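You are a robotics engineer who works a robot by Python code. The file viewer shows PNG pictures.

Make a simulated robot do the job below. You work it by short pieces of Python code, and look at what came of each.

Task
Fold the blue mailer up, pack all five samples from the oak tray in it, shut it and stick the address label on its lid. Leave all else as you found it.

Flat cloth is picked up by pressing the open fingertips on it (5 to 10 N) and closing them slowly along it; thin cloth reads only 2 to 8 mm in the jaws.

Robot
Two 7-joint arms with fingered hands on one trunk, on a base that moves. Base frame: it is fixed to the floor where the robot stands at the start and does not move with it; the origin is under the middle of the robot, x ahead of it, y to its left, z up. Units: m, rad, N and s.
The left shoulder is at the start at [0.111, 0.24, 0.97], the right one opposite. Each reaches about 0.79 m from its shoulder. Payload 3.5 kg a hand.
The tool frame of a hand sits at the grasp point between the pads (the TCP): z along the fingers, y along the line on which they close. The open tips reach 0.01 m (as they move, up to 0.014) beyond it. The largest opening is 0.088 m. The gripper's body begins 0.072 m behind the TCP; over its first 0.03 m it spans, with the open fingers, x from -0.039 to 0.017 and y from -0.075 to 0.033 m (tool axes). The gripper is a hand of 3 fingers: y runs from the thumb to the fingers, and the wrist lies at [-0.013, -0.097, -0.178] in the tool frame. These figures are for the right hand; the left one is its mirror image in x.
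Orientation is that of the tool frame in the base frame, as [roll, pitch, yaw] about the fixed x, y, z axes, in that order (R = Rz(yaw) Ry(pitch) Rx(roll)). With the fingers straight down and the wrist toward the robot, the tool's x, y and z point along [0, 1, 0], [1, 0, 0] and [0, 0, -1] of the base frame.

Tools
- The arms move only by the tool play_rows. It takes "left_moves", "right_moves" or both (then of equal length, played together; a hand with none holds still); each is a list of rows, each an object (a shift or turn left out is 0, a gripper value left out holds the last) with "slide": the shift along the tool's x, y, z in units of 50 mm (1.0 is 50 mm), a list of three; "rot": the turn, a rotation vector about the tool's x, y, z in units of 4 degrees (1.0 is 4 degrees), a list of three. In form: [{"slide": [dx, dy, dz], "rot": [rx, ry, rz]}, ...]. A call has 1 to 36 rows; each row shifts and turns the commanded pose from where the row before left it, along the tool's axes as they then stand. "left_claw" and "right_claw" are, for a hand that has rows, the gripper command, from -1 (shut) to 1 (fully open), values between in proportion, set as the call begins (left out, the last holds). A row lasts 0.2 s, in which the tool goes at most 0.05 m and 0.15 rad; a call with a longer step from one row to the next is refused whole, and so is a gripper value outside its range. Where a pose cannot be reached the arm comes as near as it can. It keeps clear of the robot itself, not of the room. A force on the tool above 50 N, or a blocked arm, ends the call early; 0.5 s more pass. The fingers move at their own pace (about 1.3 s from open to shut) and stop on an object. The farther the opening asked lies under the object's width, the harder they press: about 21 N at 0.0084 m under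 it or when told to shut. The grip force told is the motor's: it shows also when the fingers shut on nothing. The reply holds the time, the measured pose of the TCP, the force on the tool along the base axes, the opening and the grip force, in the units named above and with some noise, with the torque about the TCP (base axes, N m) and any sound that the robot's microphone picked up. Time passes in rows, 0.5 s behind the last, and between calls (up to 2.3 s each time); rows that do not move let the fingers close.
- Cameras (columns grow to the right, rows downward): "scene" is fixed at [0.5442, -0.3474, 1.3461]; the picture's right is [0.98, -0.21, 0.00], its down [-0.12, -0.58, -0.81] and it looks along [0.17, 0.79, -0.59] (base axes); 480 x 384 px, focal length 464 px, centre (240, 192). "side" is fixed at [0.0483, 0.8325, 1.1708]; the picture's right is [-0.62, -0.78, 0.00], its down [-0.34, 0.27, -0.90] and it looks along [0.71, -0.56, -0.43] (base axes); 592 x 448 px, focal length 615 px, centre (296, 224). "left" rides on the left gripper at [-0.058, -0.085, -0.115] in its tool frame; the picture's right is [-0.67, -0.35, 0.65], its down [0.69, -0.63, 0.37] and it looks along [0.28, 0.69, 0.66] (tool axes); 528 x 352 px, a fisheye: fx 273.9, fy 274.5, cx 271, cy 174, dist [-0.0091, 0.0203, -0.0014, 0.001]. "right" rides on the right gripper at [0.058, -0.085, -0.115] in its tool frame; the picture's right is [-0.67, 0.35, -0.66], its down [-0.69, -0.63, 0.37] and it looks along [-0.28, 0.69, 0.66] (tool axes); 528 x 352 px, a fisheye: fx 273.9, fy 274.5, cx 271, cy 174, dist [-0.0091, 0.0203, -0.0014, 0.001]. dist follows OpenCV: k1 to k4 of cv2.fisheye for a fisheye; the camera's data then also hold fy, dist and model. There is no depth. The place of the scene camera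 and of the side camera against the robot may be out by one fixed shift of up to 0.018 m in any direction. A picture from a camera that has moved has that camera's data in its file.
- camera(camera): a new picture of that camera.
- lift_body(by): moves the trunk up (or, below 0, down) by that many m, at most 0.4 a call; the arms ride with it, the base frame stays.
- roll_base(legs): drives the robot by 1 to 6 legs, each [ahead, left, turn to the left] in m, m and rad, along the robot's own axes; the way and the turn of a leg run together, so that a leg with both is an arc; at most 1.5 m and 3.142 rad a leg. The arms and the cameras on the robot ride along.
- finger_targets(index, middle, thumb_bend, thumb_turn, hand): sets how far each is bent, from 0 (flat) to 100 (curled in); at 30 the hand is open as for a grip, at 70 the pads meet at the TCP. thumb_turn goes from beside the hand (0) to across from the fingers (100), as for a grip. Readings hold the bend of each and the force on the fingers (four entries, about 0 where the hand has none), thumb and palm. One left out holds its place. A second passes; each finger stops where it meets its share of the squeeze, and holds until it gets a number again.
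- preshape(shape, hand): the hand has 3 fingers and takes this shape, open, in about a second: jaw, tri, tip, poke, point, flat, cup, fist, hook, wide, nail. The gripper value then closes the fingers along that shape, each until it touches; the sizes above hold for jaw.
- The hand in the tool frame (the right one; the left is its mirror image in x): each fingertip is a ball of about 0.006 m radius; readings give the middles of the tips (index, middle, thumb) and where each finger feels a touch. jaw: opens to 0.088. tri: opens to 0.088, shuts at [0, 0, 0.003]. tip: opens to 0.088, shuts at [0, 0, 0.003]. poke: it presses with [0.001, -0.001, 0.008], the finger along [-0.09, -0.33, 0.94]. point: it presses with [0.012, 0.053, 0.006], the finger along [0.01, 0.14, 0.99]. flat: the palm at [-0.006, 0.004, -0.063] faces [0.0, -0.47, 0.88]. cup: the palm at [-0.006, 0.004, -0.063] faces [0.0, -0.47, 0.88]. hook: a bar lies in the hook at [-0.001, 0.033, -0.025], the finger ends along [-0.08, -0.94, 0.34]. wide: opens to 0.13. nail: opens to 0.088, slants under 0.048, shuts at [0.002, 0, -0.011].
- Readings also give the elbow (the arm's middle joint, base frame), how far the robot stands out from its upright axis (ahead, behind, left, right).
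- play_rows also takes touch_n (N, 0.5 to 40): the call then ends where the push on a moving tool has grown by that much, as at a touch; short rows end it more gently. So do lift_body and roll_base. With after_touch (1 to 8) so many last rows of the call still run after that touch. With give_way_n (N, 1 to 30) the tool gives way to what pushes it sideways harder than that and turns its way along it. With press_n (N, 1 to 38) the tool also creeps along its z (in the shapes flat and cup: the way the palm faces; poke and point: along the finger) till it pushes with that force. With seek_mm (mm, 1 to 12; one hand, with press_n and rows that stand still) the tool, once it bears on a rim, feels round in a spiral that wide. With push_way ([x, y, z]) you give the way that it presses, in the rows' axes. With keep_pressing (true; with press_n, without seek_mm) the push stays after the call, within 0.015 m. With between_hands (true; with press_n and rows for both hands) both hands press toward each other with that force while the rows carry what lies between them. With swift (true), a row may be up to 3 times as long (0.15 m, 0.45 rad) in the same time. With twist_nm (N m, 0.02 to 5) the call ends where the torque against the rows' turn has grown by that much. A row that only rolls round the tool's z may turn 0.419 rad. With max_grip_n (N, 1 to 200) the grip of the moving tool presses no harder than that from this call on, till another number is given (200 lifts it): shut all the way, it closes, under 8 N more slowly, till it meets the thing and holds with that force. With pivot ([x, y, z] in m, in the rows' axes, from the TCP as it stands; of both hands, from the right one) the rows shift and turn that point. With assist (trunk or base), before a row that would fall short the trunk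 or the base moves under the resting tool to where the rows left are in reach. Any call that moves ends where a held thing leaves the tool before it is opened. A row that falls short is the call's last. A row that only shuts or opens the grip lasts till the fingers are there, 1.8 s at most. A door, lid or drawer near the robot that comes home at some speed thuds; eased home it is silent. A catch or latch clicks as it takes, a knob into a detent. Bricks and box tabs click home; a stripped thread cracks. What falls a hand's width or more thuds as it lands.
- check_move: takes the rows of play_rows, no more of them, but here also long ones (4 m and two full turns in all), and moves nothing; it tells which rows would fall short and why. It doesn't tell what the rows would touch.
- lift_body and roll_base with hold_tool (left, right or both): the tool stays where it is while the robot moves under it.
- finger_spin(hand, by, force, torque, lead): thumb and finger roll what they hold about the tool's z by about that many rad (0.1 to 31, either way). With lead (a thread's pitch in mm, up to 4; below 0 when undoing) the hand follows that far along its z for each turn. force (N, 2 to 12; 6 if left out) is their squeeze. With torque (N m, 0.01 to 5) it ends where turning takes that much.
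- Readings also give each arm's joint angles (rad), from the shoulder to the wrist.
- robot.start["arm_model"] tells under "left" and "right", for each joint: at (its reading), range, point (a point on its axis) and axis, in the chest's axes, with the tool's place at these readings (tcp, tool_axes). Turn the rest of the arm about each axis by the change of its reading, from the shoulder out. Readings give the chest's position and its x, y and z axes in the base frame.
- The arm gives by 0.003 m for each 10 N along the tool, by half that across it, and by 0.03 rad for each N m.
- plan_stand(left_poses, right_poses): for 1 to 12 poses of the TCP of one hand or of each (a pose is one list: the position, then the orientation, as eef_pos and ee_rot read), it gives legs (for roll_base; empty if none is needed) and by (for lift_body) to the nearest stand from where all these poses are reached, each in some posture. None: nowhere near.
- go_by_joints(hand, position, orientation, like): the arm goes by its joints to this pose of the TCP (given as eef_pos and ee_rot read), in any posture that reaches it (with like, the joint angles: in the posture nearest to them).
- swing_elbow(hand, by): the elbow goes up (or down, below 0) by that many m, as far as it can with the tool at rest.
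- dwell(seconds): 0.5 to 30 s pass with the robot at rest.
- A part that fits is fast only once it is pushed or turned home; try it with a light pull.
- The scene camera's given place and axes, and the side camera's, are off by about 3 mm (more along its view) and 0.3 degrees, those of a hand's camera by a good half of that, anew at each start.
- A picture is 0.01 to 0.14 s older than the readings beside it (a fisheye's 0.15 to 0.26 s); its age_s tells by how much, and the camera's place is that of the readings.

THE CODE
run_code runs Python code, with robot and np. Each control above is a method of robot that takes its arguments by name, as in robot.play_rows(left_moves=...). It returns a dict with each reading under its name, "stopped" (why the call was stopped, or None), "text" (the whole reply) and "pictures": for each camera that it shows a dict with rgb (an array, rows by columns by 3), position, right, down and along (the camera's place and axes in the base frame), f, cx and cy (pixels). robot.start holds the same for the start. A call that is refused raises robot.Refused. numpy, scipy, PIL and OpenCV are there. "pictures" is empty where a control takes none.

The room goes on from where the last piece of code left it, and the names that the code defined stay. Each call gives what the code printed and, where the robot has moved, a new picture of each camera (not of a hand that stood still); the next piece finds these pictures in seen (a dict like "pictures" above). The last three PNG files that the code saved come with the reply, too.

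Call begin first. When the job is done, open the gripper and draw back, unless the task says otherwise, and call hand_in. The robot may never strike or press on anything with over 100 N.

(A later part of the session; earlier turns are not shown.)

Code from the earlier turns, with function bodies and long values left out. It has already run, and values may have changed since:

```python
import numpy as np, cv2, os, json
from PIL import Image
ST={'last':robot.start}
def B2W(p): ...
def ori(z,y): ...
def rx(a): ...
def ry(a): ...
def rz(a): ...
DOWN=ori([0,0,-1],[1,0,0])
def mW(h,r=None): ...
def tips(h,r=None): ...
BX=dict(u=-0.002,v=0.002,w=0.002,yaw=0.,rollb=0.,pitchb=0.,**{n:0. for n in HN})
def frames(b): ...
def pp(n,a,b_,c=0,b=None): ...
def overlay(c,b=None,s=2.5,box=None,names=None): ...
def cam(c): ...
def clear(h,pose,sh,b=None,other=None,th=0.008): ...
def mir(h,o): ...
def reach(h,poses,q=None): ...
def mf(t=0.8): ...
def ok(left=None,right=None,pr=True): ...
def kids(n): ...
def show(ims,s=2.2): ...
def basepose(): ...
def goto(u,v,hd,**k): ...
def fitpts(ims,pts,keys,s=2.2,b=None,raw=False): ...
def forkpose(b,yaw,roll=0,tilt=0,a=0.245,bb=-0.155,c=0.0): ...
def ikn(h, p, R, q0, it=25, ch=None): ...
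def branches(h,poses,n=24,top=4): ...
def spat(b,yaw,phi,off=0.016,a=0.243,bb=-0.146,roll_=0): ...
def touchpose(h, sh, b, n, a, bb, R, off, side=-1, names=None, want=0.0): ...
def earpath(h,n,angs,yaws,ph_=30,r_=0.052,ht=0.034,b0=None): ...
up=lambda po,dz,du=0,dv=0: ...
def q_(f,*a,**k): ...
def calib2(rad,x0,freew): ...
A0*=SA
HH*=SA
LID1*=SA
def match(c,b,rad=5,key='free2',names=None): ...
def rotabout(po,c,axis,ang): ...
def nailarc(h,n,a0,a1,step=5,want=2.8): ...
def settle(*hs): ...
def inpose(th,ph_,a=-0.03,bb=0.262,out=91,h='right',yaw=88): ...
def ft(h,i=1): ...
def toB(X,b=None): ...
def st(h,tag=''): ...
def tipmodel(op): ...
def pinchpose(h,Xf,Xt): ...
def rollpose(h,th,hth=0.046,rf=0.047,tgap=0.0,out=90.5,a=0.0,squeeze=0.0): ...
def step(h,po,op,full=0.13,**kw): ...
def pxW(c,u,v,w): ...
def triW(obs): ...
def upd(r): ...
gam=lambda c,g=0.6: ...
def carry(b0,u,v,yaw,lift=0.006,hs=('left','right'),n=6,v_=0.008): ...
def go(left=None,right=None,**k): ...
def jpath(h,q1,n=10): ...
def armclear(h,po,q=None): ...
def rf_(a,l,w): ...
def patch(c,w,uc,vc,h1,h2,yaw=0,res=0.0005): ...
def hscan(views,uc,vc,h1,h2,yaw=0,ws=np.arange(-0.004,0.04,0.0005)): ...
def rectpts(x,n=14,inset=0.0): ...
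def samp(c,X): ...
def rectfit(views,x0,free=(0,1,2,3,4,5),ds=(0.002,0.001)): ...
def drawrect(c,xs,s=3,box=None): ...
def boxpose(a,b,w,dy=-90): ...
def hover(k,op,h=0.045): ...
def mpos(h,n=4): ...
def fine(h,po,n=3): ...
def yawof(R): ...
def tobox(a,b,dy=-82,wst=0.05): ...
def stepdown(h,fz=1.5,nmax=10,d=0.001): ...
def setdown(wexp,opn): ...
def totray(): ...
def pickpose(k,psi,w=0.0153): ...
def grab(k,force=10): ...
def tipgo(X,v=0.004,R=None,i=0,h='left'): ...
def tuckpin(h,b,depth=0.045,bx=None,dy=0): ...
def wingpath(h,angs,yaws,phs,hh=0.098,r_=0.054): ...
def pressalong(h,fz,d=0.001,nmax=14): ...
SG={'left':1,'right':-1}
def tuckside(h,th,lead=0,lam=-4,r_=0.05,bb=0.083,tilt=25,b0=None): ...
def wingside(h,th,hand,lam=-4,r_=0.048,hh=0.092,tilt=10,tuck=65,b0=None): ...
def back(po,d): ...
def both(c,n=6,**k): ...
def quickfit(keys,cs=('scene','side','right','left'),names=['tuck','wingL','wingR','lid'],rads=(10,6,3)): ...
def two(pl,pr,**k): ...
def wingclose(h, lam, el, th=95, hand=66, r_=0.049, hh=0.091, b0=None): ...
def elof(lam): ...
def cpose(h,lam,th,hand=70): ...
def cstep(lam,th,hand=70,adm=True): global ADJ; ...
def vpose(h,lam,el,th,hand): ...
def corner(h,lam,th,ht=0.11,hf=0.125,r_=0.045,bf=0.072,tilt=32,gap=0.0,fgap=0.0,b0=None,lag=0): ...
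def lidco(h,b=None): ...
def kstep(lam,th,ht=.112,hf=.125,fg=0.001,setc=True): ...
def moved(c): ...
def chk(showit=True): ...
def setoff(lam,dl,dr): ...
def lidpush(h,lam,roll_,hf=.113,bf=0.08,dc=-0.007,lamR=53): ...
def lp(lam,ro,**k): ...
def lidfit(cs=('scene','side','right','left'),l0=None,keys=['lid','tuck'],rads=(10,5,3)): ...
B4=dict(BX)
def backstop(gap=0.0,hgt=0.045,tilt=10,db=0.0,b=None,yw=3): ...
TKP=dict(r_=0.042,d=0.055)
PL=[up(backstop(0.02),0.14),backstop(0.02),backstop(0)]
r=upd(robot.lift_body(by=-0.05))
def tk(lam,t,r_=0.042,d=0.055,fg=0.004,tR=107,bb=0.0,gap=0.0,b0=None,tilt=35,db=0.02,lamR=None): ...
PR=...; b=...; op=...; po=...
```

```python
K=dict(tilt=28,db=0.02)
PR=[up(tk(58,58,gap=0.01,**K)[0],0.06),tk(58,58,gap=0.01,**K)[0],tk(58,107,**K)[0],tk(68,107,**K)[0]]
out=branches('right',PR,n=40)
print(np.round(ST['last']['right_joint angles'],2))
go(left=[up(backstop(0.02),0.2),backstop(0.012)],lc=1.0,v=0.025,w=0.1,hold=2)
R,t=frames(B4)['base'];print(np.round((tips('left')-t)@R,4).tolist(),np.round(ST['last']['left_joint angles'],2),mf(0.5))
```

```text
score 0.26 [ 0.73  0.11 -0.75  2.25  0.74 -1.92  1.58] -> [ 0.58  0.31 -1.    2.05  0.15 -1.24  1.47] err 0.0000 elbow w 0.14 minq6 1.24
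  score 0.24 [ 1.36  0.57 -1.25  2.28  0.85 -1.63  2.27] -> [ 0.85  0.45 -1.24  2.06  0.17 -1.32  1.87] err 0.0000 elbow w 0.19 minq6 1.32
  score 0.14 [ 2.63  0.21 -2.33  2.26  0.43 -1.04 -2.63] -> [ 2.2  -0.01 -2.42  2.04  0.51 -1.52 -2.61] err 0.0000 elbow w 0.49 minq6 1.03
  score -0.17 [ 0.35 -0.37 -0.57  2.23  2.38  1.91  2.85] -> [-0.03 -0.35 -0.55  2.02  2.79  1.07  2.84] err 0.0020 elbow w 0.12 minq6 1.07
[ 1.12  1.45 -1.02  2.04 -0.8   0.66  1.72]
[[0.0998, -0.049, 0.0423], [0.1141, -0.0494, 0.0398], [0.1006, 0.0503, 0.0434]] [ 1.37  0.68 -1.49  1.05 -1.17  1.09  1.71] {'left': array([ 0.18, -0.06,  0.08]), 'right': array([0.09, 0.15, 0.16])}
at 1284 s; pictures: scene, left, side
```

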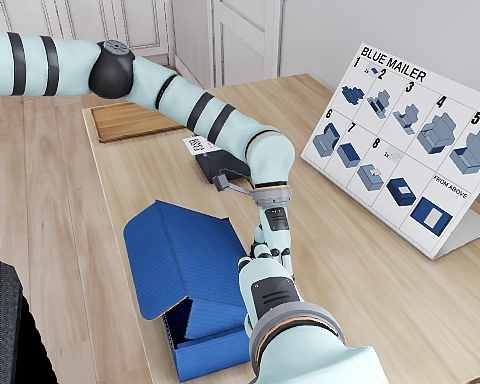

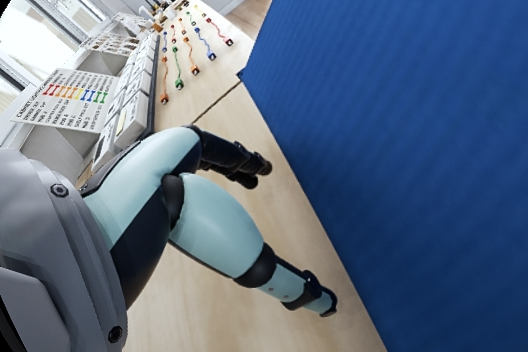

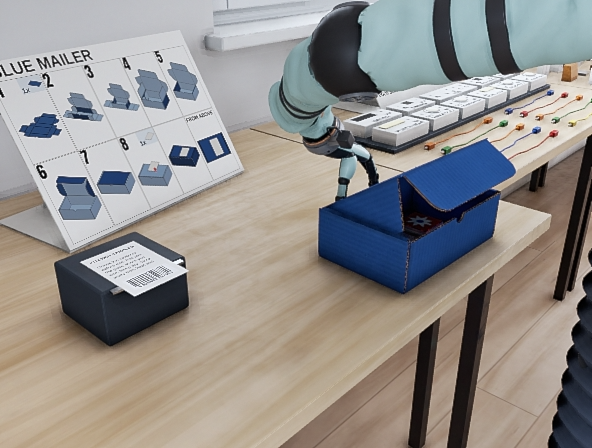

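```python
go(left=backstop(-0.002),v=0.004,hold=2)
R,t=frames(B4)['base'];print(np.round((tips('left')-t)@R,4).tolist(),mf(0.5),ST['last']['left_finger forces'])
op=tk(58,107,**K)[1];cR=float(op/0.044-1)
go(right=[up(PR[0],0.03),PR[0]],rc=cR,v=0.025,w=0.1,hold=2)
print(np.round(ST['last']['right_joint angles'],2),B2W(np.array(ST['last']['right_elbow'])),ST['last']['right_fingertips'],ok(right=PR[1:]))
ims=[cam(c) for c in ('scene','side','right','left')];print(moved(ims[1]))
show(ims[:2]);Image.fromarray(np.vstack([overlay(ims[2],s=2),overlay(ims[3],s=2)])).save('c.png')
```

```text
[[0.0843, -0.0498, 0.0437], [0.0985, -0.0502, 0.0412], [0.0848, 0.0495, 0.0448]] {'left': array([-0.17, -0.43, -0.2 ]), 'right': array([0.12, 0.05, 0.  ])} [0.0, 0.0, 0.0, 0.0, 0.0, 0.0]
[ 1.88  0.62 -1.7   2.3   0.78 -1.39  2.71] [-0.0992 -0.4361  0.4728] [[0.0045, 0.0357, 0.0038], [-0.01, 0.0367, 0.0022], [0.0003, -0.0369, 0.0031]] True
[([-4.0, -0.1], 0.98), ([-2.7, 0.8], 0.99), ([-1.0, 0.3], 0.99)]
at 1295 s; pictures: scene, right, left, side, a.png, b.png, c.png
```

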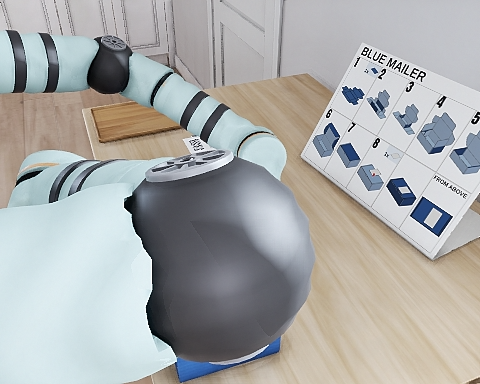

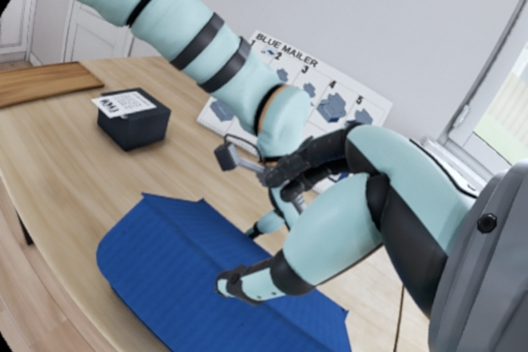

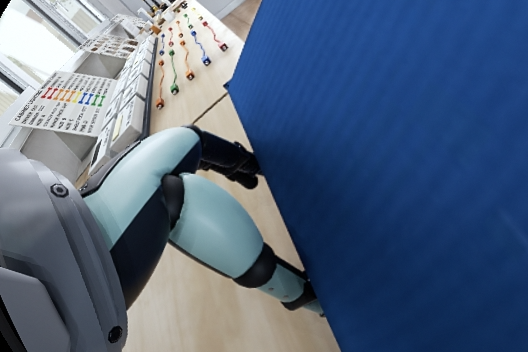

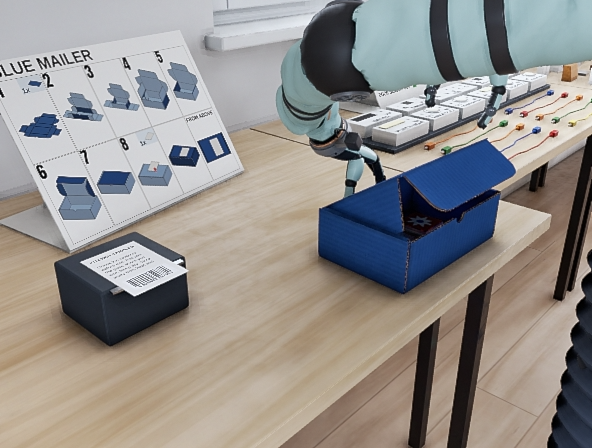

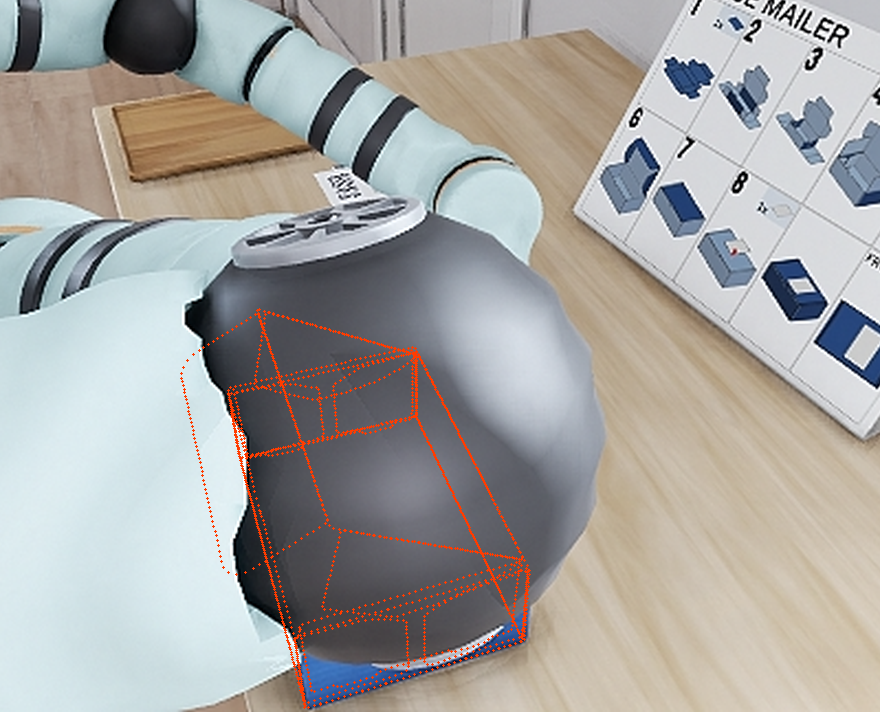

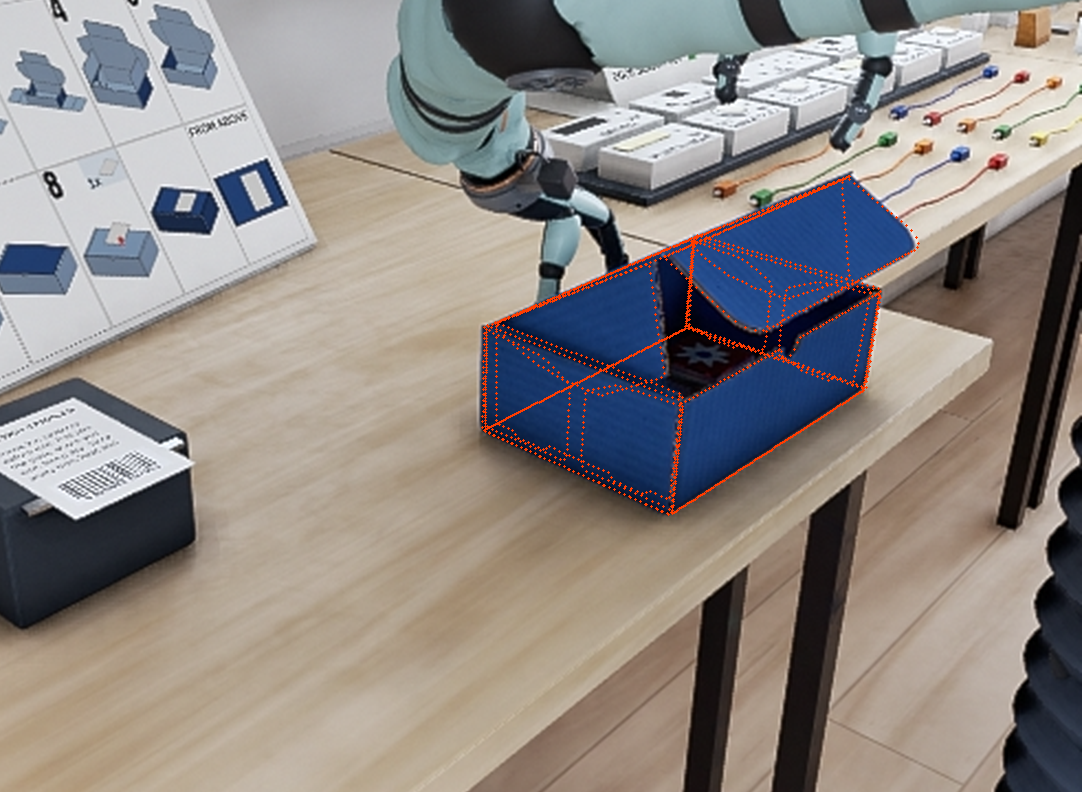

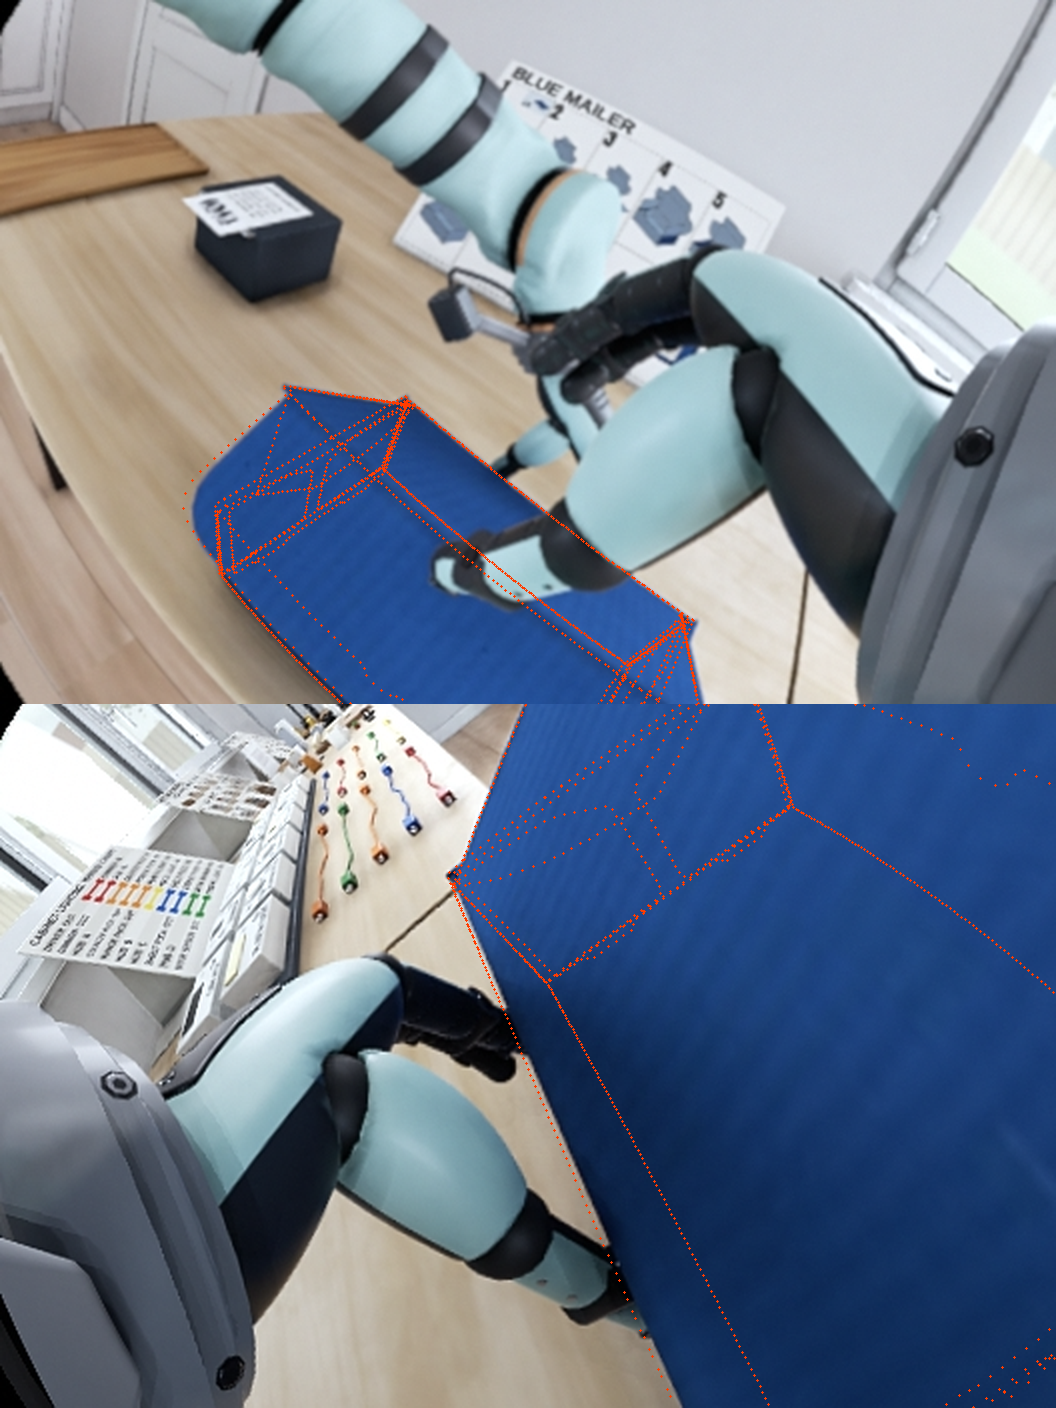

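```python
r=upd(robot.swing_elbow(hand='right',by=-0.2));print(r['stopped'],np.round(r['right_joint angles'],2),B2W(np.array(r['right_elbow'])));settle('right')
go(right=[PR[0],tk(58,58,gap=0.006,**K)[0]],v=0.015,hold=2)
def tstep(lam,t,pic=False,**k):
    kk=dict(K);kk.update(k)
    two(None,tk(lam,t,**kk)[0],v=0.003,w=0.04,hold=1);f=mf(0.5);r=ST['last']
    m=moved(cam('side'))
    print(lam,t,'R',f['right'],'L',f['left'],'ffR',[r['right_finger forces'][i] for i in(0,1,4)],'ffL',[r['left_finger forces'][i] for i in(0,1,4)],'thumb',lidco('right',dict(B4,lid=lam))[2],'mid',lidco('right',dict(B4,lid=lam))[1],'box',[x[0] for x in m])
    return np.linalg.norm(f['right'])<11
for t in (60,68,76):
    if not tstep(58,t): break
BX['tuck']=76
ims=lidfit(cs=('scene','side','right'),l0=59)
show(ims[:2]);Image.fromarray(overlay(ims[2],s=2)).save('c.png')
```

```text
None [ 1.18  0.49 -1.09  2.3   0.87 -1.75  2.12] [-0.1337 -0.4555  0.2717]
58 60 R [ 0.12 -0.2   0.04] L [-0.04  0.1   0.22] ffR [0.0, 0.0, 0.1] ffL [0.0, 0.1, 0.0] thumb [179.0, 1.0, 35.0] mid [126.0, 11.0, -19.0] box [[-4.0, -0.1], [-3.2, 1.4], [-1.0, 0.3]]
58 68 R [-0.23  0.2   1.07] L [ 0.09  0.12 -0.08] ffR [0.0, 0.1, 1.0] ffL [0.0, 0.0, 0.0] thumb [174.0, 1.0, 38.0] mid [121.0, 11.0, -15.0] box [[-4.0, -0.1], [-2.7, 0.8], [-1.0, 0.3]]
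58 76 R [-1.32  0.6   1.41] L [0.15 0.24 0.04] ffR [0.0, 0.1, 1.6] ffL [0.0, 0.1, 0.0] thumb [169.0, 2.0, 40.0] mid [116.0, 11.0, -13.0] box [[-3.7, 0.1], [-2.7, 0.8], [-1.0, 0.3]]
{'lid': 58.2, 'tuck': 72.4} med res 0.39 {'tuck': 77, 'lid': 7}
at 1309 s; pictures: scene, right, side, a.png, b.png, c.png
```

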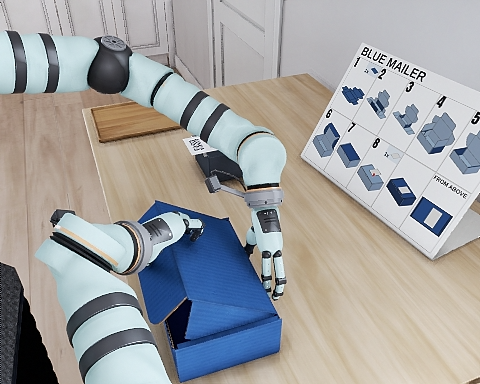

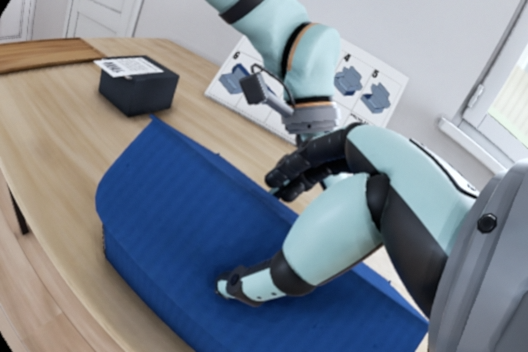

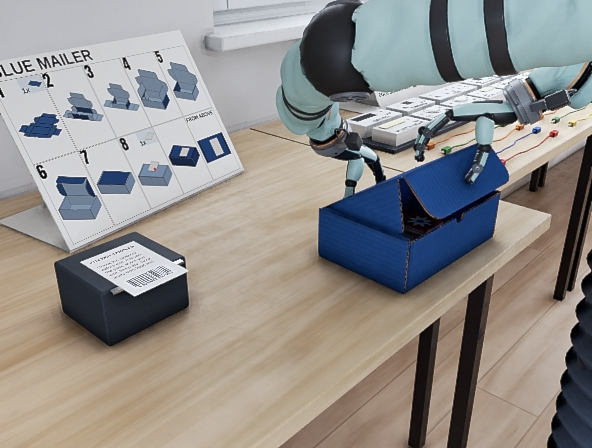

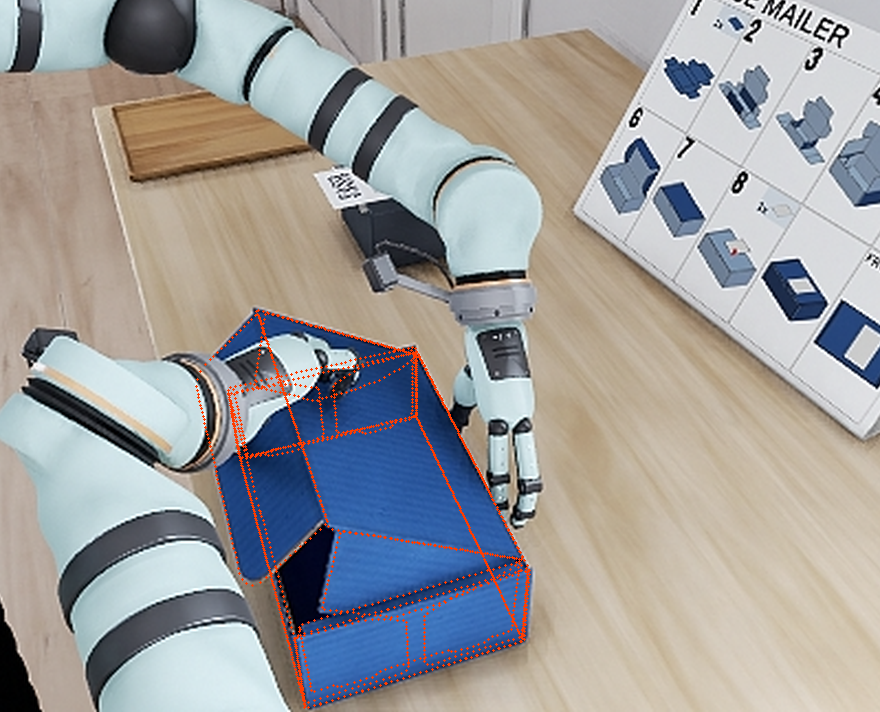

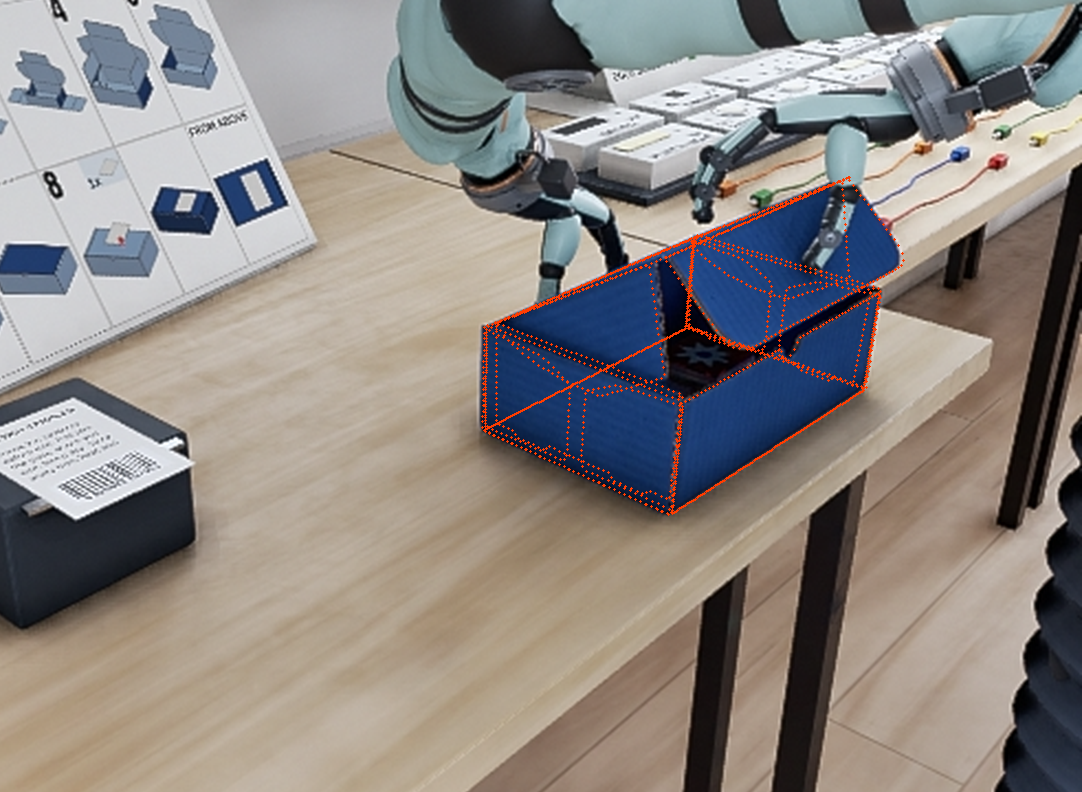

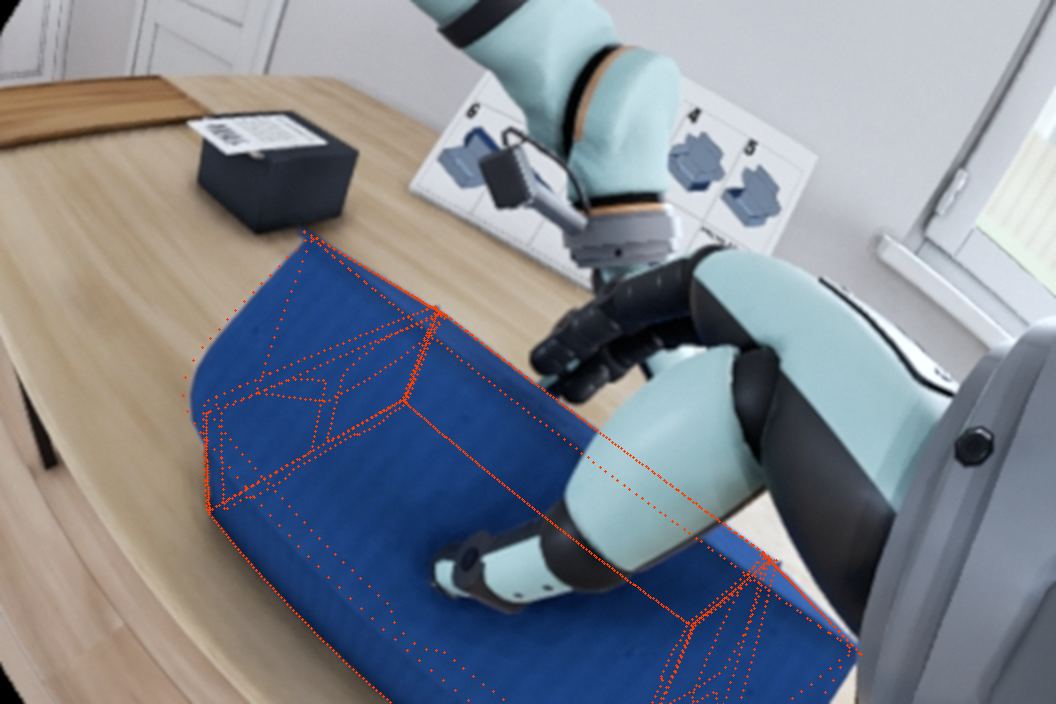

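```python
for t in (84,92,100,106):
    if not tstep(58,t): break
    BX['tuck']+=7
    ims=lidfit(cs=('scene','side'),rads=(8,4,3))
    if BX['lid']>61.5: break
ims.append(cam('right'))
show(ims[:2]);Image.fromarray(overlay(ims[2],s=2)).save('c.png')
```

```text
58 84 R [-1.39  0.16  1.44] L [-0.29  0.06  0.21] ffR [0.0, 0.0, 2.0] ffL [0.0, 0.0, 0.0] thumb [163.0, 0.0, 43.0] mid [111.0, 11.0, -10.0] box [[-3.6, -0.7], [-2.7, 0.8], [-1.0, 0.3]]
{'lid': 58.4, 'tuck': 79.0} med res 0.19 {'tuck': 59, 'lid': 4}
58 92 R [-1.65  0.06  1.99] L [ 0.74  0.11 -0.07] ffR [0.0, 0.0, 2.4] ffL [0.4, 0.0, 0.7] thumb [157.0, 0.0, 45.0] mid [105.0, 11.0, -8.0] box [[-1.6, -0.6], [-1.6, 1.8], [1.6, 0.3]]
{'lid': 58.3, 'tuck': 85.2} med res 0.24 {'tuck': 56, 'lid': 4}
58 100 R [-3.64  0.02  1.22] L [ 1.76  0.4  -0.04] ffR [0.1, 0.0, 3.6] ffL [0.3, 0.0, 1.4] thumb [153.0, -0.0, 46.0] mid [100.0, 10.0, -7.0] box [[-1.5, -1.4], [-1.0, 1.2], [2.5, -1.4]]
{'lid': 59.1, 'tuck': 91.8} med res 0.34 {'tuck': 54, 'lid': 3}
58 106 R [-2.93  0.31  1.65] L [ 2.44  0.09 -0.44] ffR [0.0, 0.1, 3.4] ffL [0.8, 0.0, 1.8] thumb [146.0, -1.0, 44.0] mid [94.0, 9.0, -8.0] box [[-1.5, -1.4], [-1.0, 1.2], [2.3, -0.3]]
{'lid': 59.1, 'tuck': 101.7} med res 0.66 {'tuck': 34, 'lid': 4}
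at 1323 s; pictures: scene, right, left, side, a.png, b.png, c.png
```

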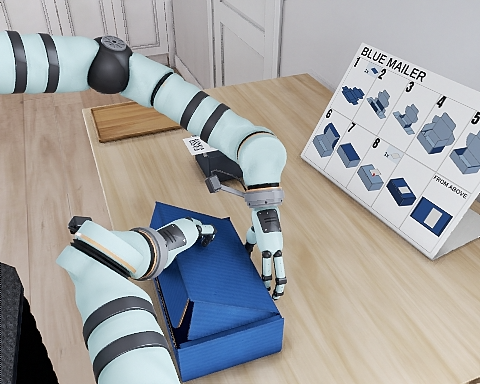

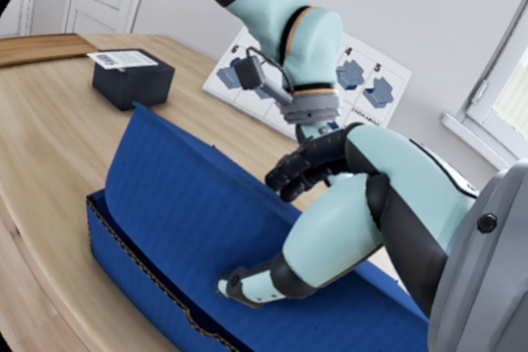

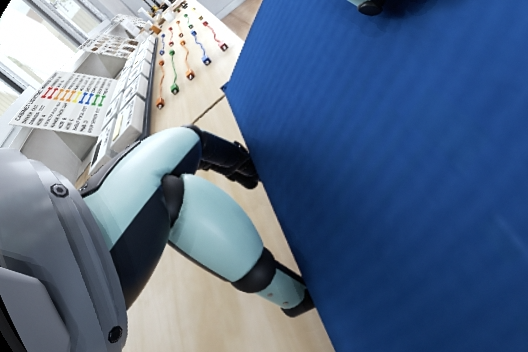

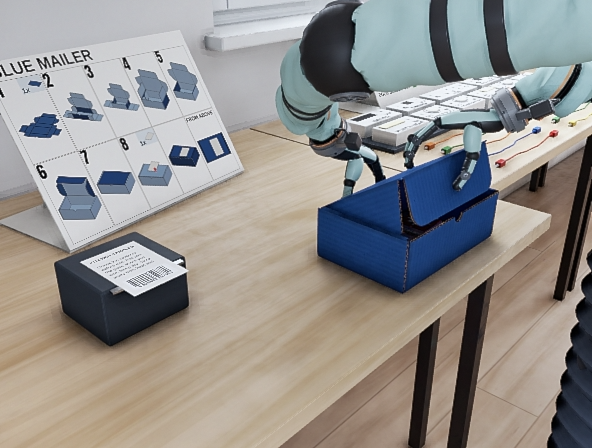

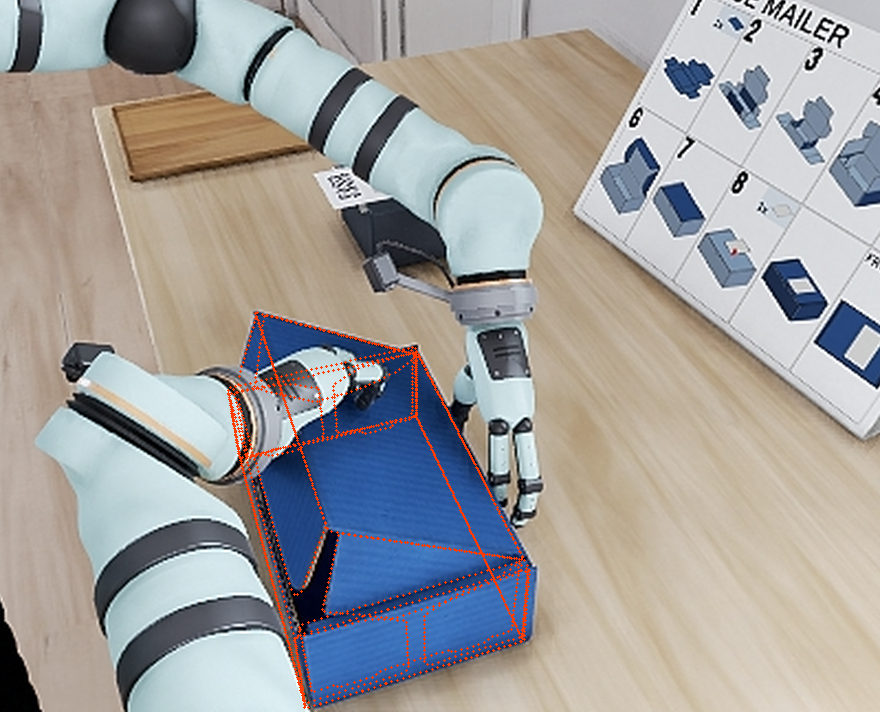

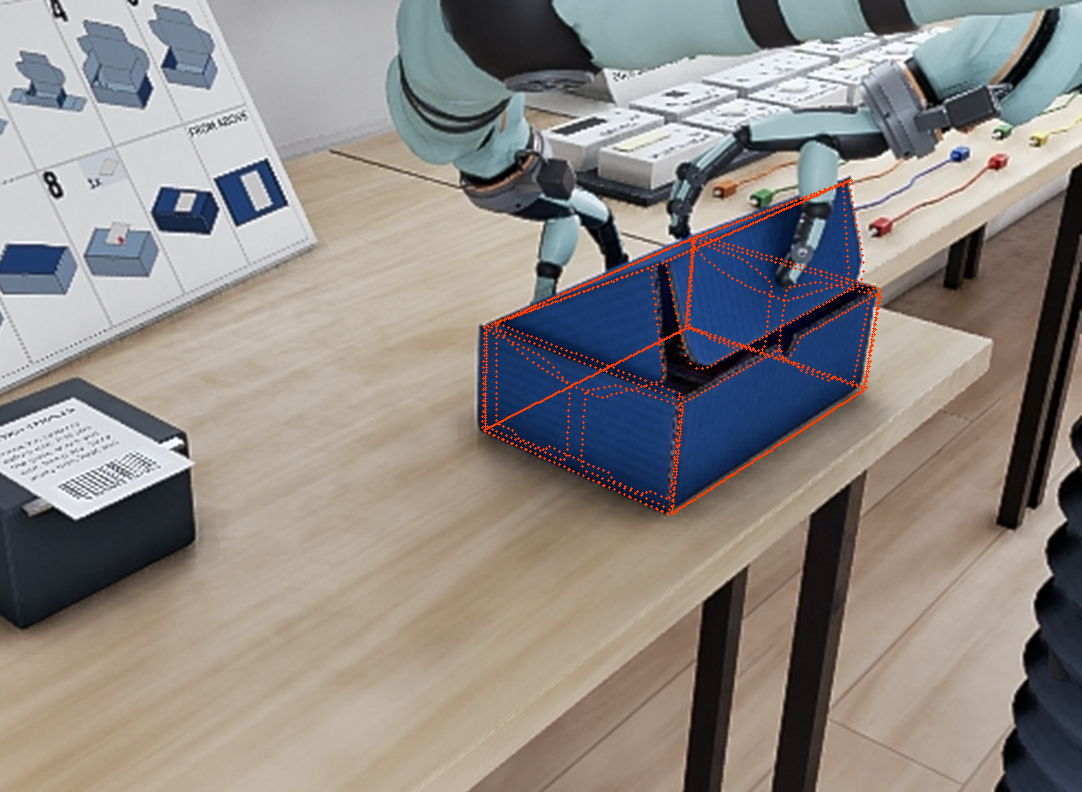

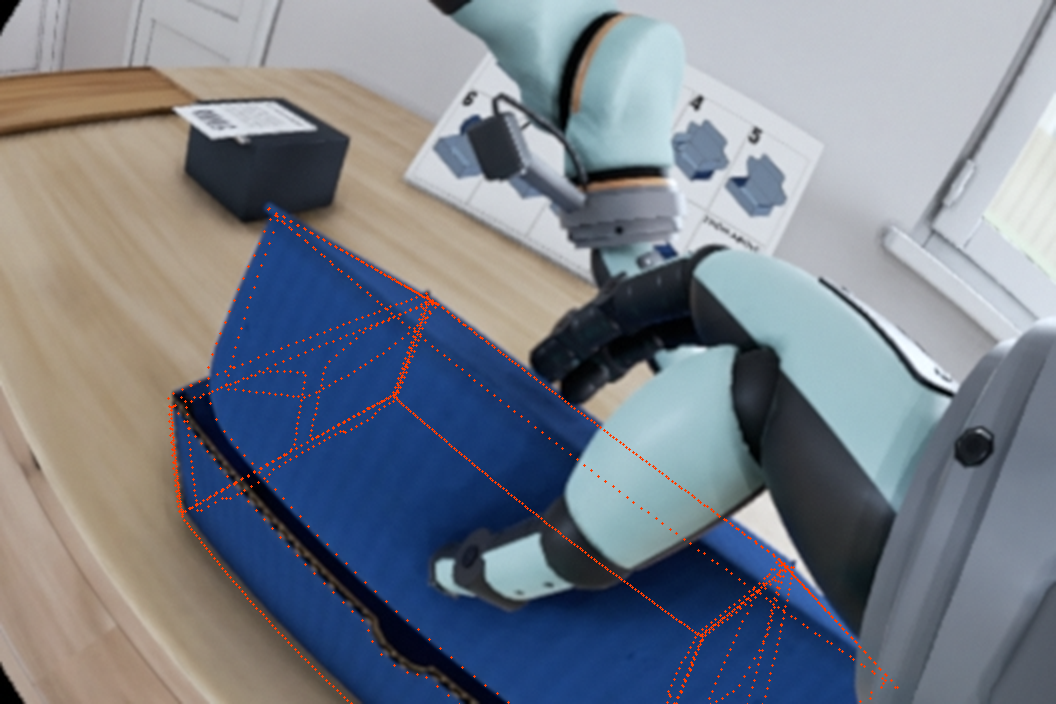

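```python
B4.update(u=0.0005,yaw=-2.2);BX.update(u=0.0005,yaw=-2.2)
def tuckgap():
    R,t=frames(BX)['base'];X=(pp('tuck',LID1+0.0705,0,-0.002)-t)@R;return 'tip a %.4f (wall inner ~-0.0765) height over rim %.4f'%(X[0],X[2]-HH)
for lam,t,fg in [(58,109,0.003),(60.5,109,0.001)]:
    if not tstep(lam,t,fg=fg): break
    BX['tuck']=105;BX['lid']=lam+0.5
    ims=lidfit(cs=('scene','side','right'),rads=(5,3,3));print(tuckgap())
show(ims[:2]);Image.fromarray(overlay(ims[2],s=2)).save('c.png')
```

```text
58 109 R [-2.99  0.48  1.71] L [ 3.29 -0.29 -0.25] ffR [0.0, 0.1, 3.4] ffL [1.4, 0.0, 1.7] thumb [144.0, -0.0, 44.0] mid [91.0, 10.0, -9.0] box [[-1.5, -1.4], [-1.0, 1.2], [2.3, -0.3]]
{'lid': 60.1, 'tuck': 106.2} med res 0.46 {'tuck': 50, 'lid': 7}
tip a -0.0702 (wall inner ~-0.0765) height over rim 0.0075
60.5 109 R [-2.44  0.12  1.61] L [ 3.49  0.22 -0.28] ffR [0.1, 0.1, 2.5] ffL [1.3, 0.0, 1.8] thumb [144.0, 1.0, 43.0] mid [90.0, 12.0, -8.0] box [[-1.5, -1.4], [-1.0, 1.2], [2.9, -2.3]]
{'lid': 62.0, 'tuck': 106.9} med res 0.58 {'tuck': 42, 'lid': 7}
tip a -0.0694 (wall inner ~-0.0765) height over rim 0.0024
at 1332 s; pictures: scene, right, side, a.png, b.png, c.png
```

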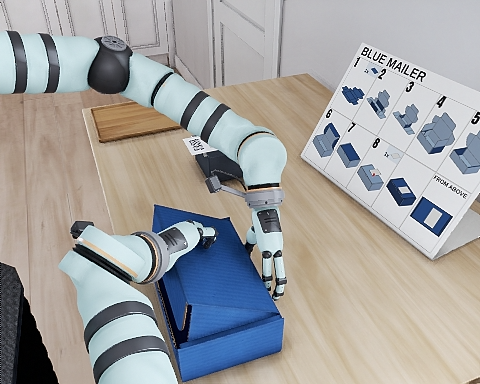

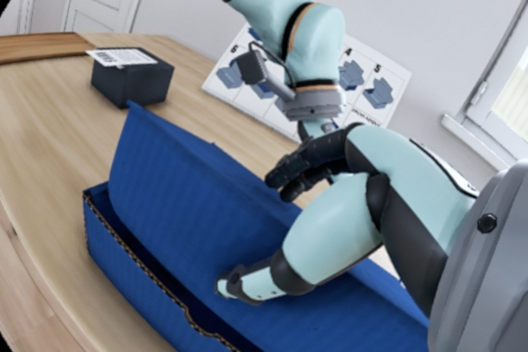

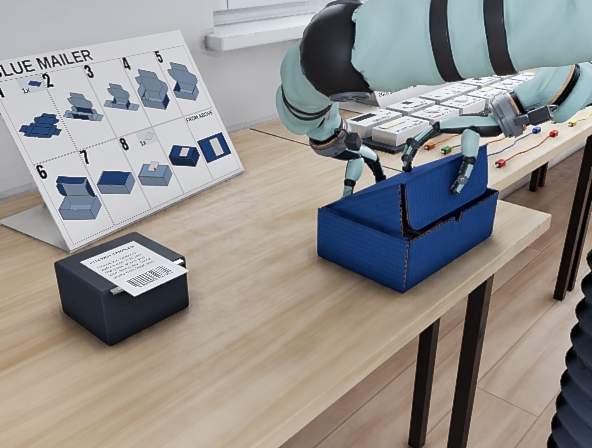

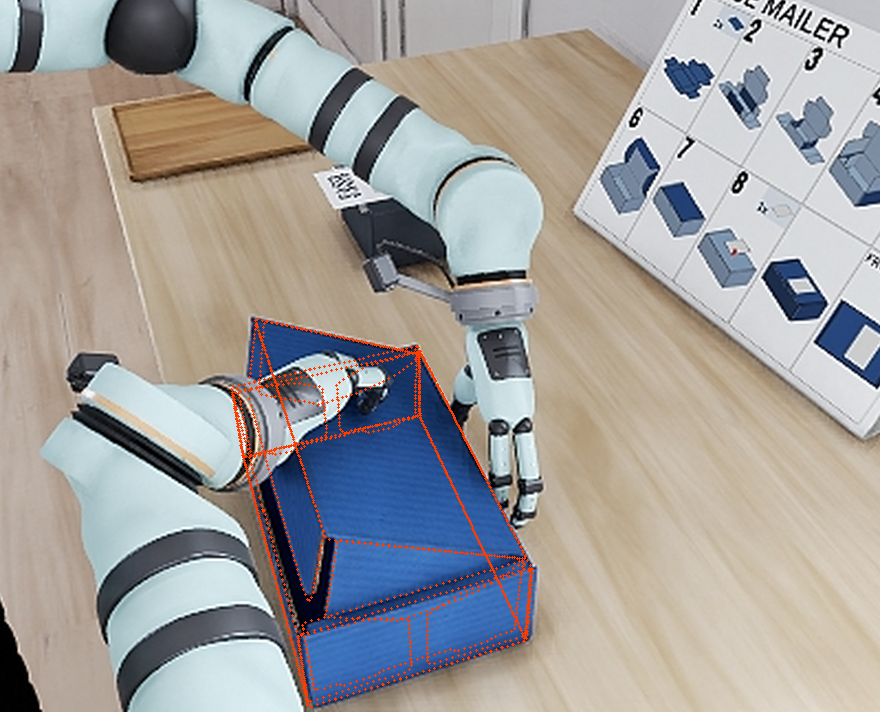

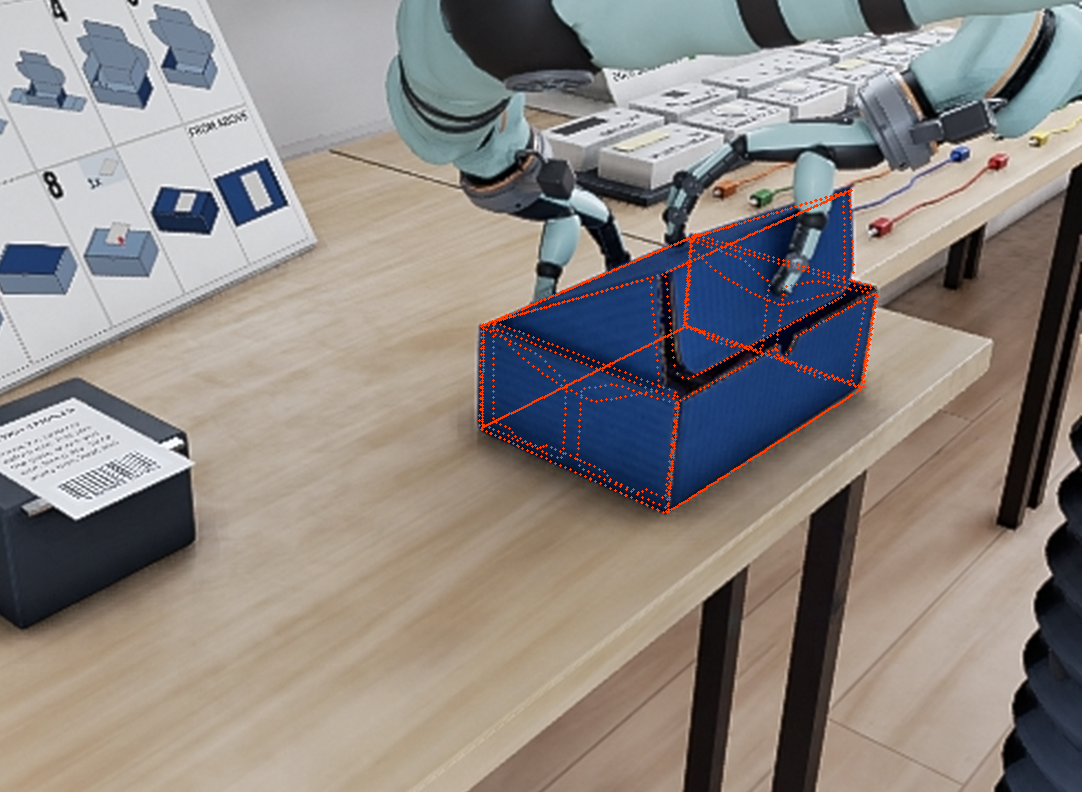

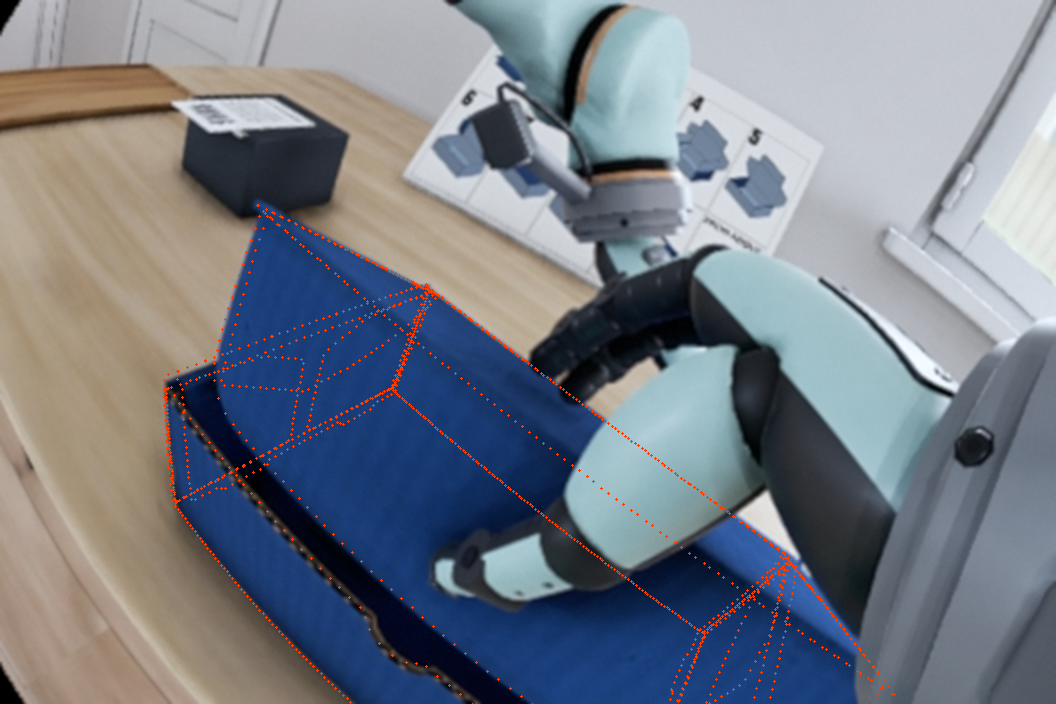

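```python
for lam,t,fg in [(63.5,108,0.0),(66,107,-0.001),(68,106,-0.002)]:
    if not tstep(lam,t,fg=fg): break
    BX['lid']=lam+1
    ims=lidfit(cs=('scene','side','right'),rads=(5,3,3));print(tuckgap())
show(ims[:2]);Image.fromarray(overlay(ims[2],s=2)).save('c.png')
```

```text
63.5 108 R [-1.78  0.08  1.55] L [ 2.62  0.64 -0.35] ffR [0.0, 0.1, 2.0] ffL [0.7, 0.1, 2.0] thumb [146.0, -1.0, 43.0] mid [91.0, 10.0, -6.0] box [[-1.8, -1.6], [-1.0, 1.2], [2.7, -1.2]]
{'lid': 64.2, 'tuck': 103.6} med res 0.37 {'tuck': 65, 'lid': 5}
tip a -0.0735 (wall inner ~-0.0765) height over rim -0.0024
66 107 R [-1.19 -0.5   1.83] L [ 2.63 -0.75 -0.43] ffR [0.3, 1.4, 1.6] ffL [1.1, 0.0, 1.7] thumb [150.0, -2.0, 46.0] mid [93.0, 10.0, -4.0] box [[-1.8, -1.6], [-1.0, 1.2], [2.5, -1.4]]
{'lid': 66.2, 'tuck': 99.3} med res 0.77 {'tuck': 41, 'lid': 5}
tip a -0.0784 (wall inner ~-0.0765) height over rim -0.0064
68 106 R [-1.44 -1.19  2.83] L [2.47 0.34 0.11] ffR [0.2, 2.4, 1.8] ffL [0.8, 0.1, 1.9] thumb [149.0, -0.0, 45.0] mid [91.0, 12.0, -4.0] box [[-2.1, -1.1], [-1.8, 1.6], [2.5, -1.4]]
{'lid': 68.7, 'tuck': 97.5} med res 0.95 {'tuck': 60, 'lid': 4}
tip a -0.0801 (wall inner ~-0.0765) height over rim -0.0127
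at 1345 s; pictures: scene, right, side, a.png, b.png, c.png
```

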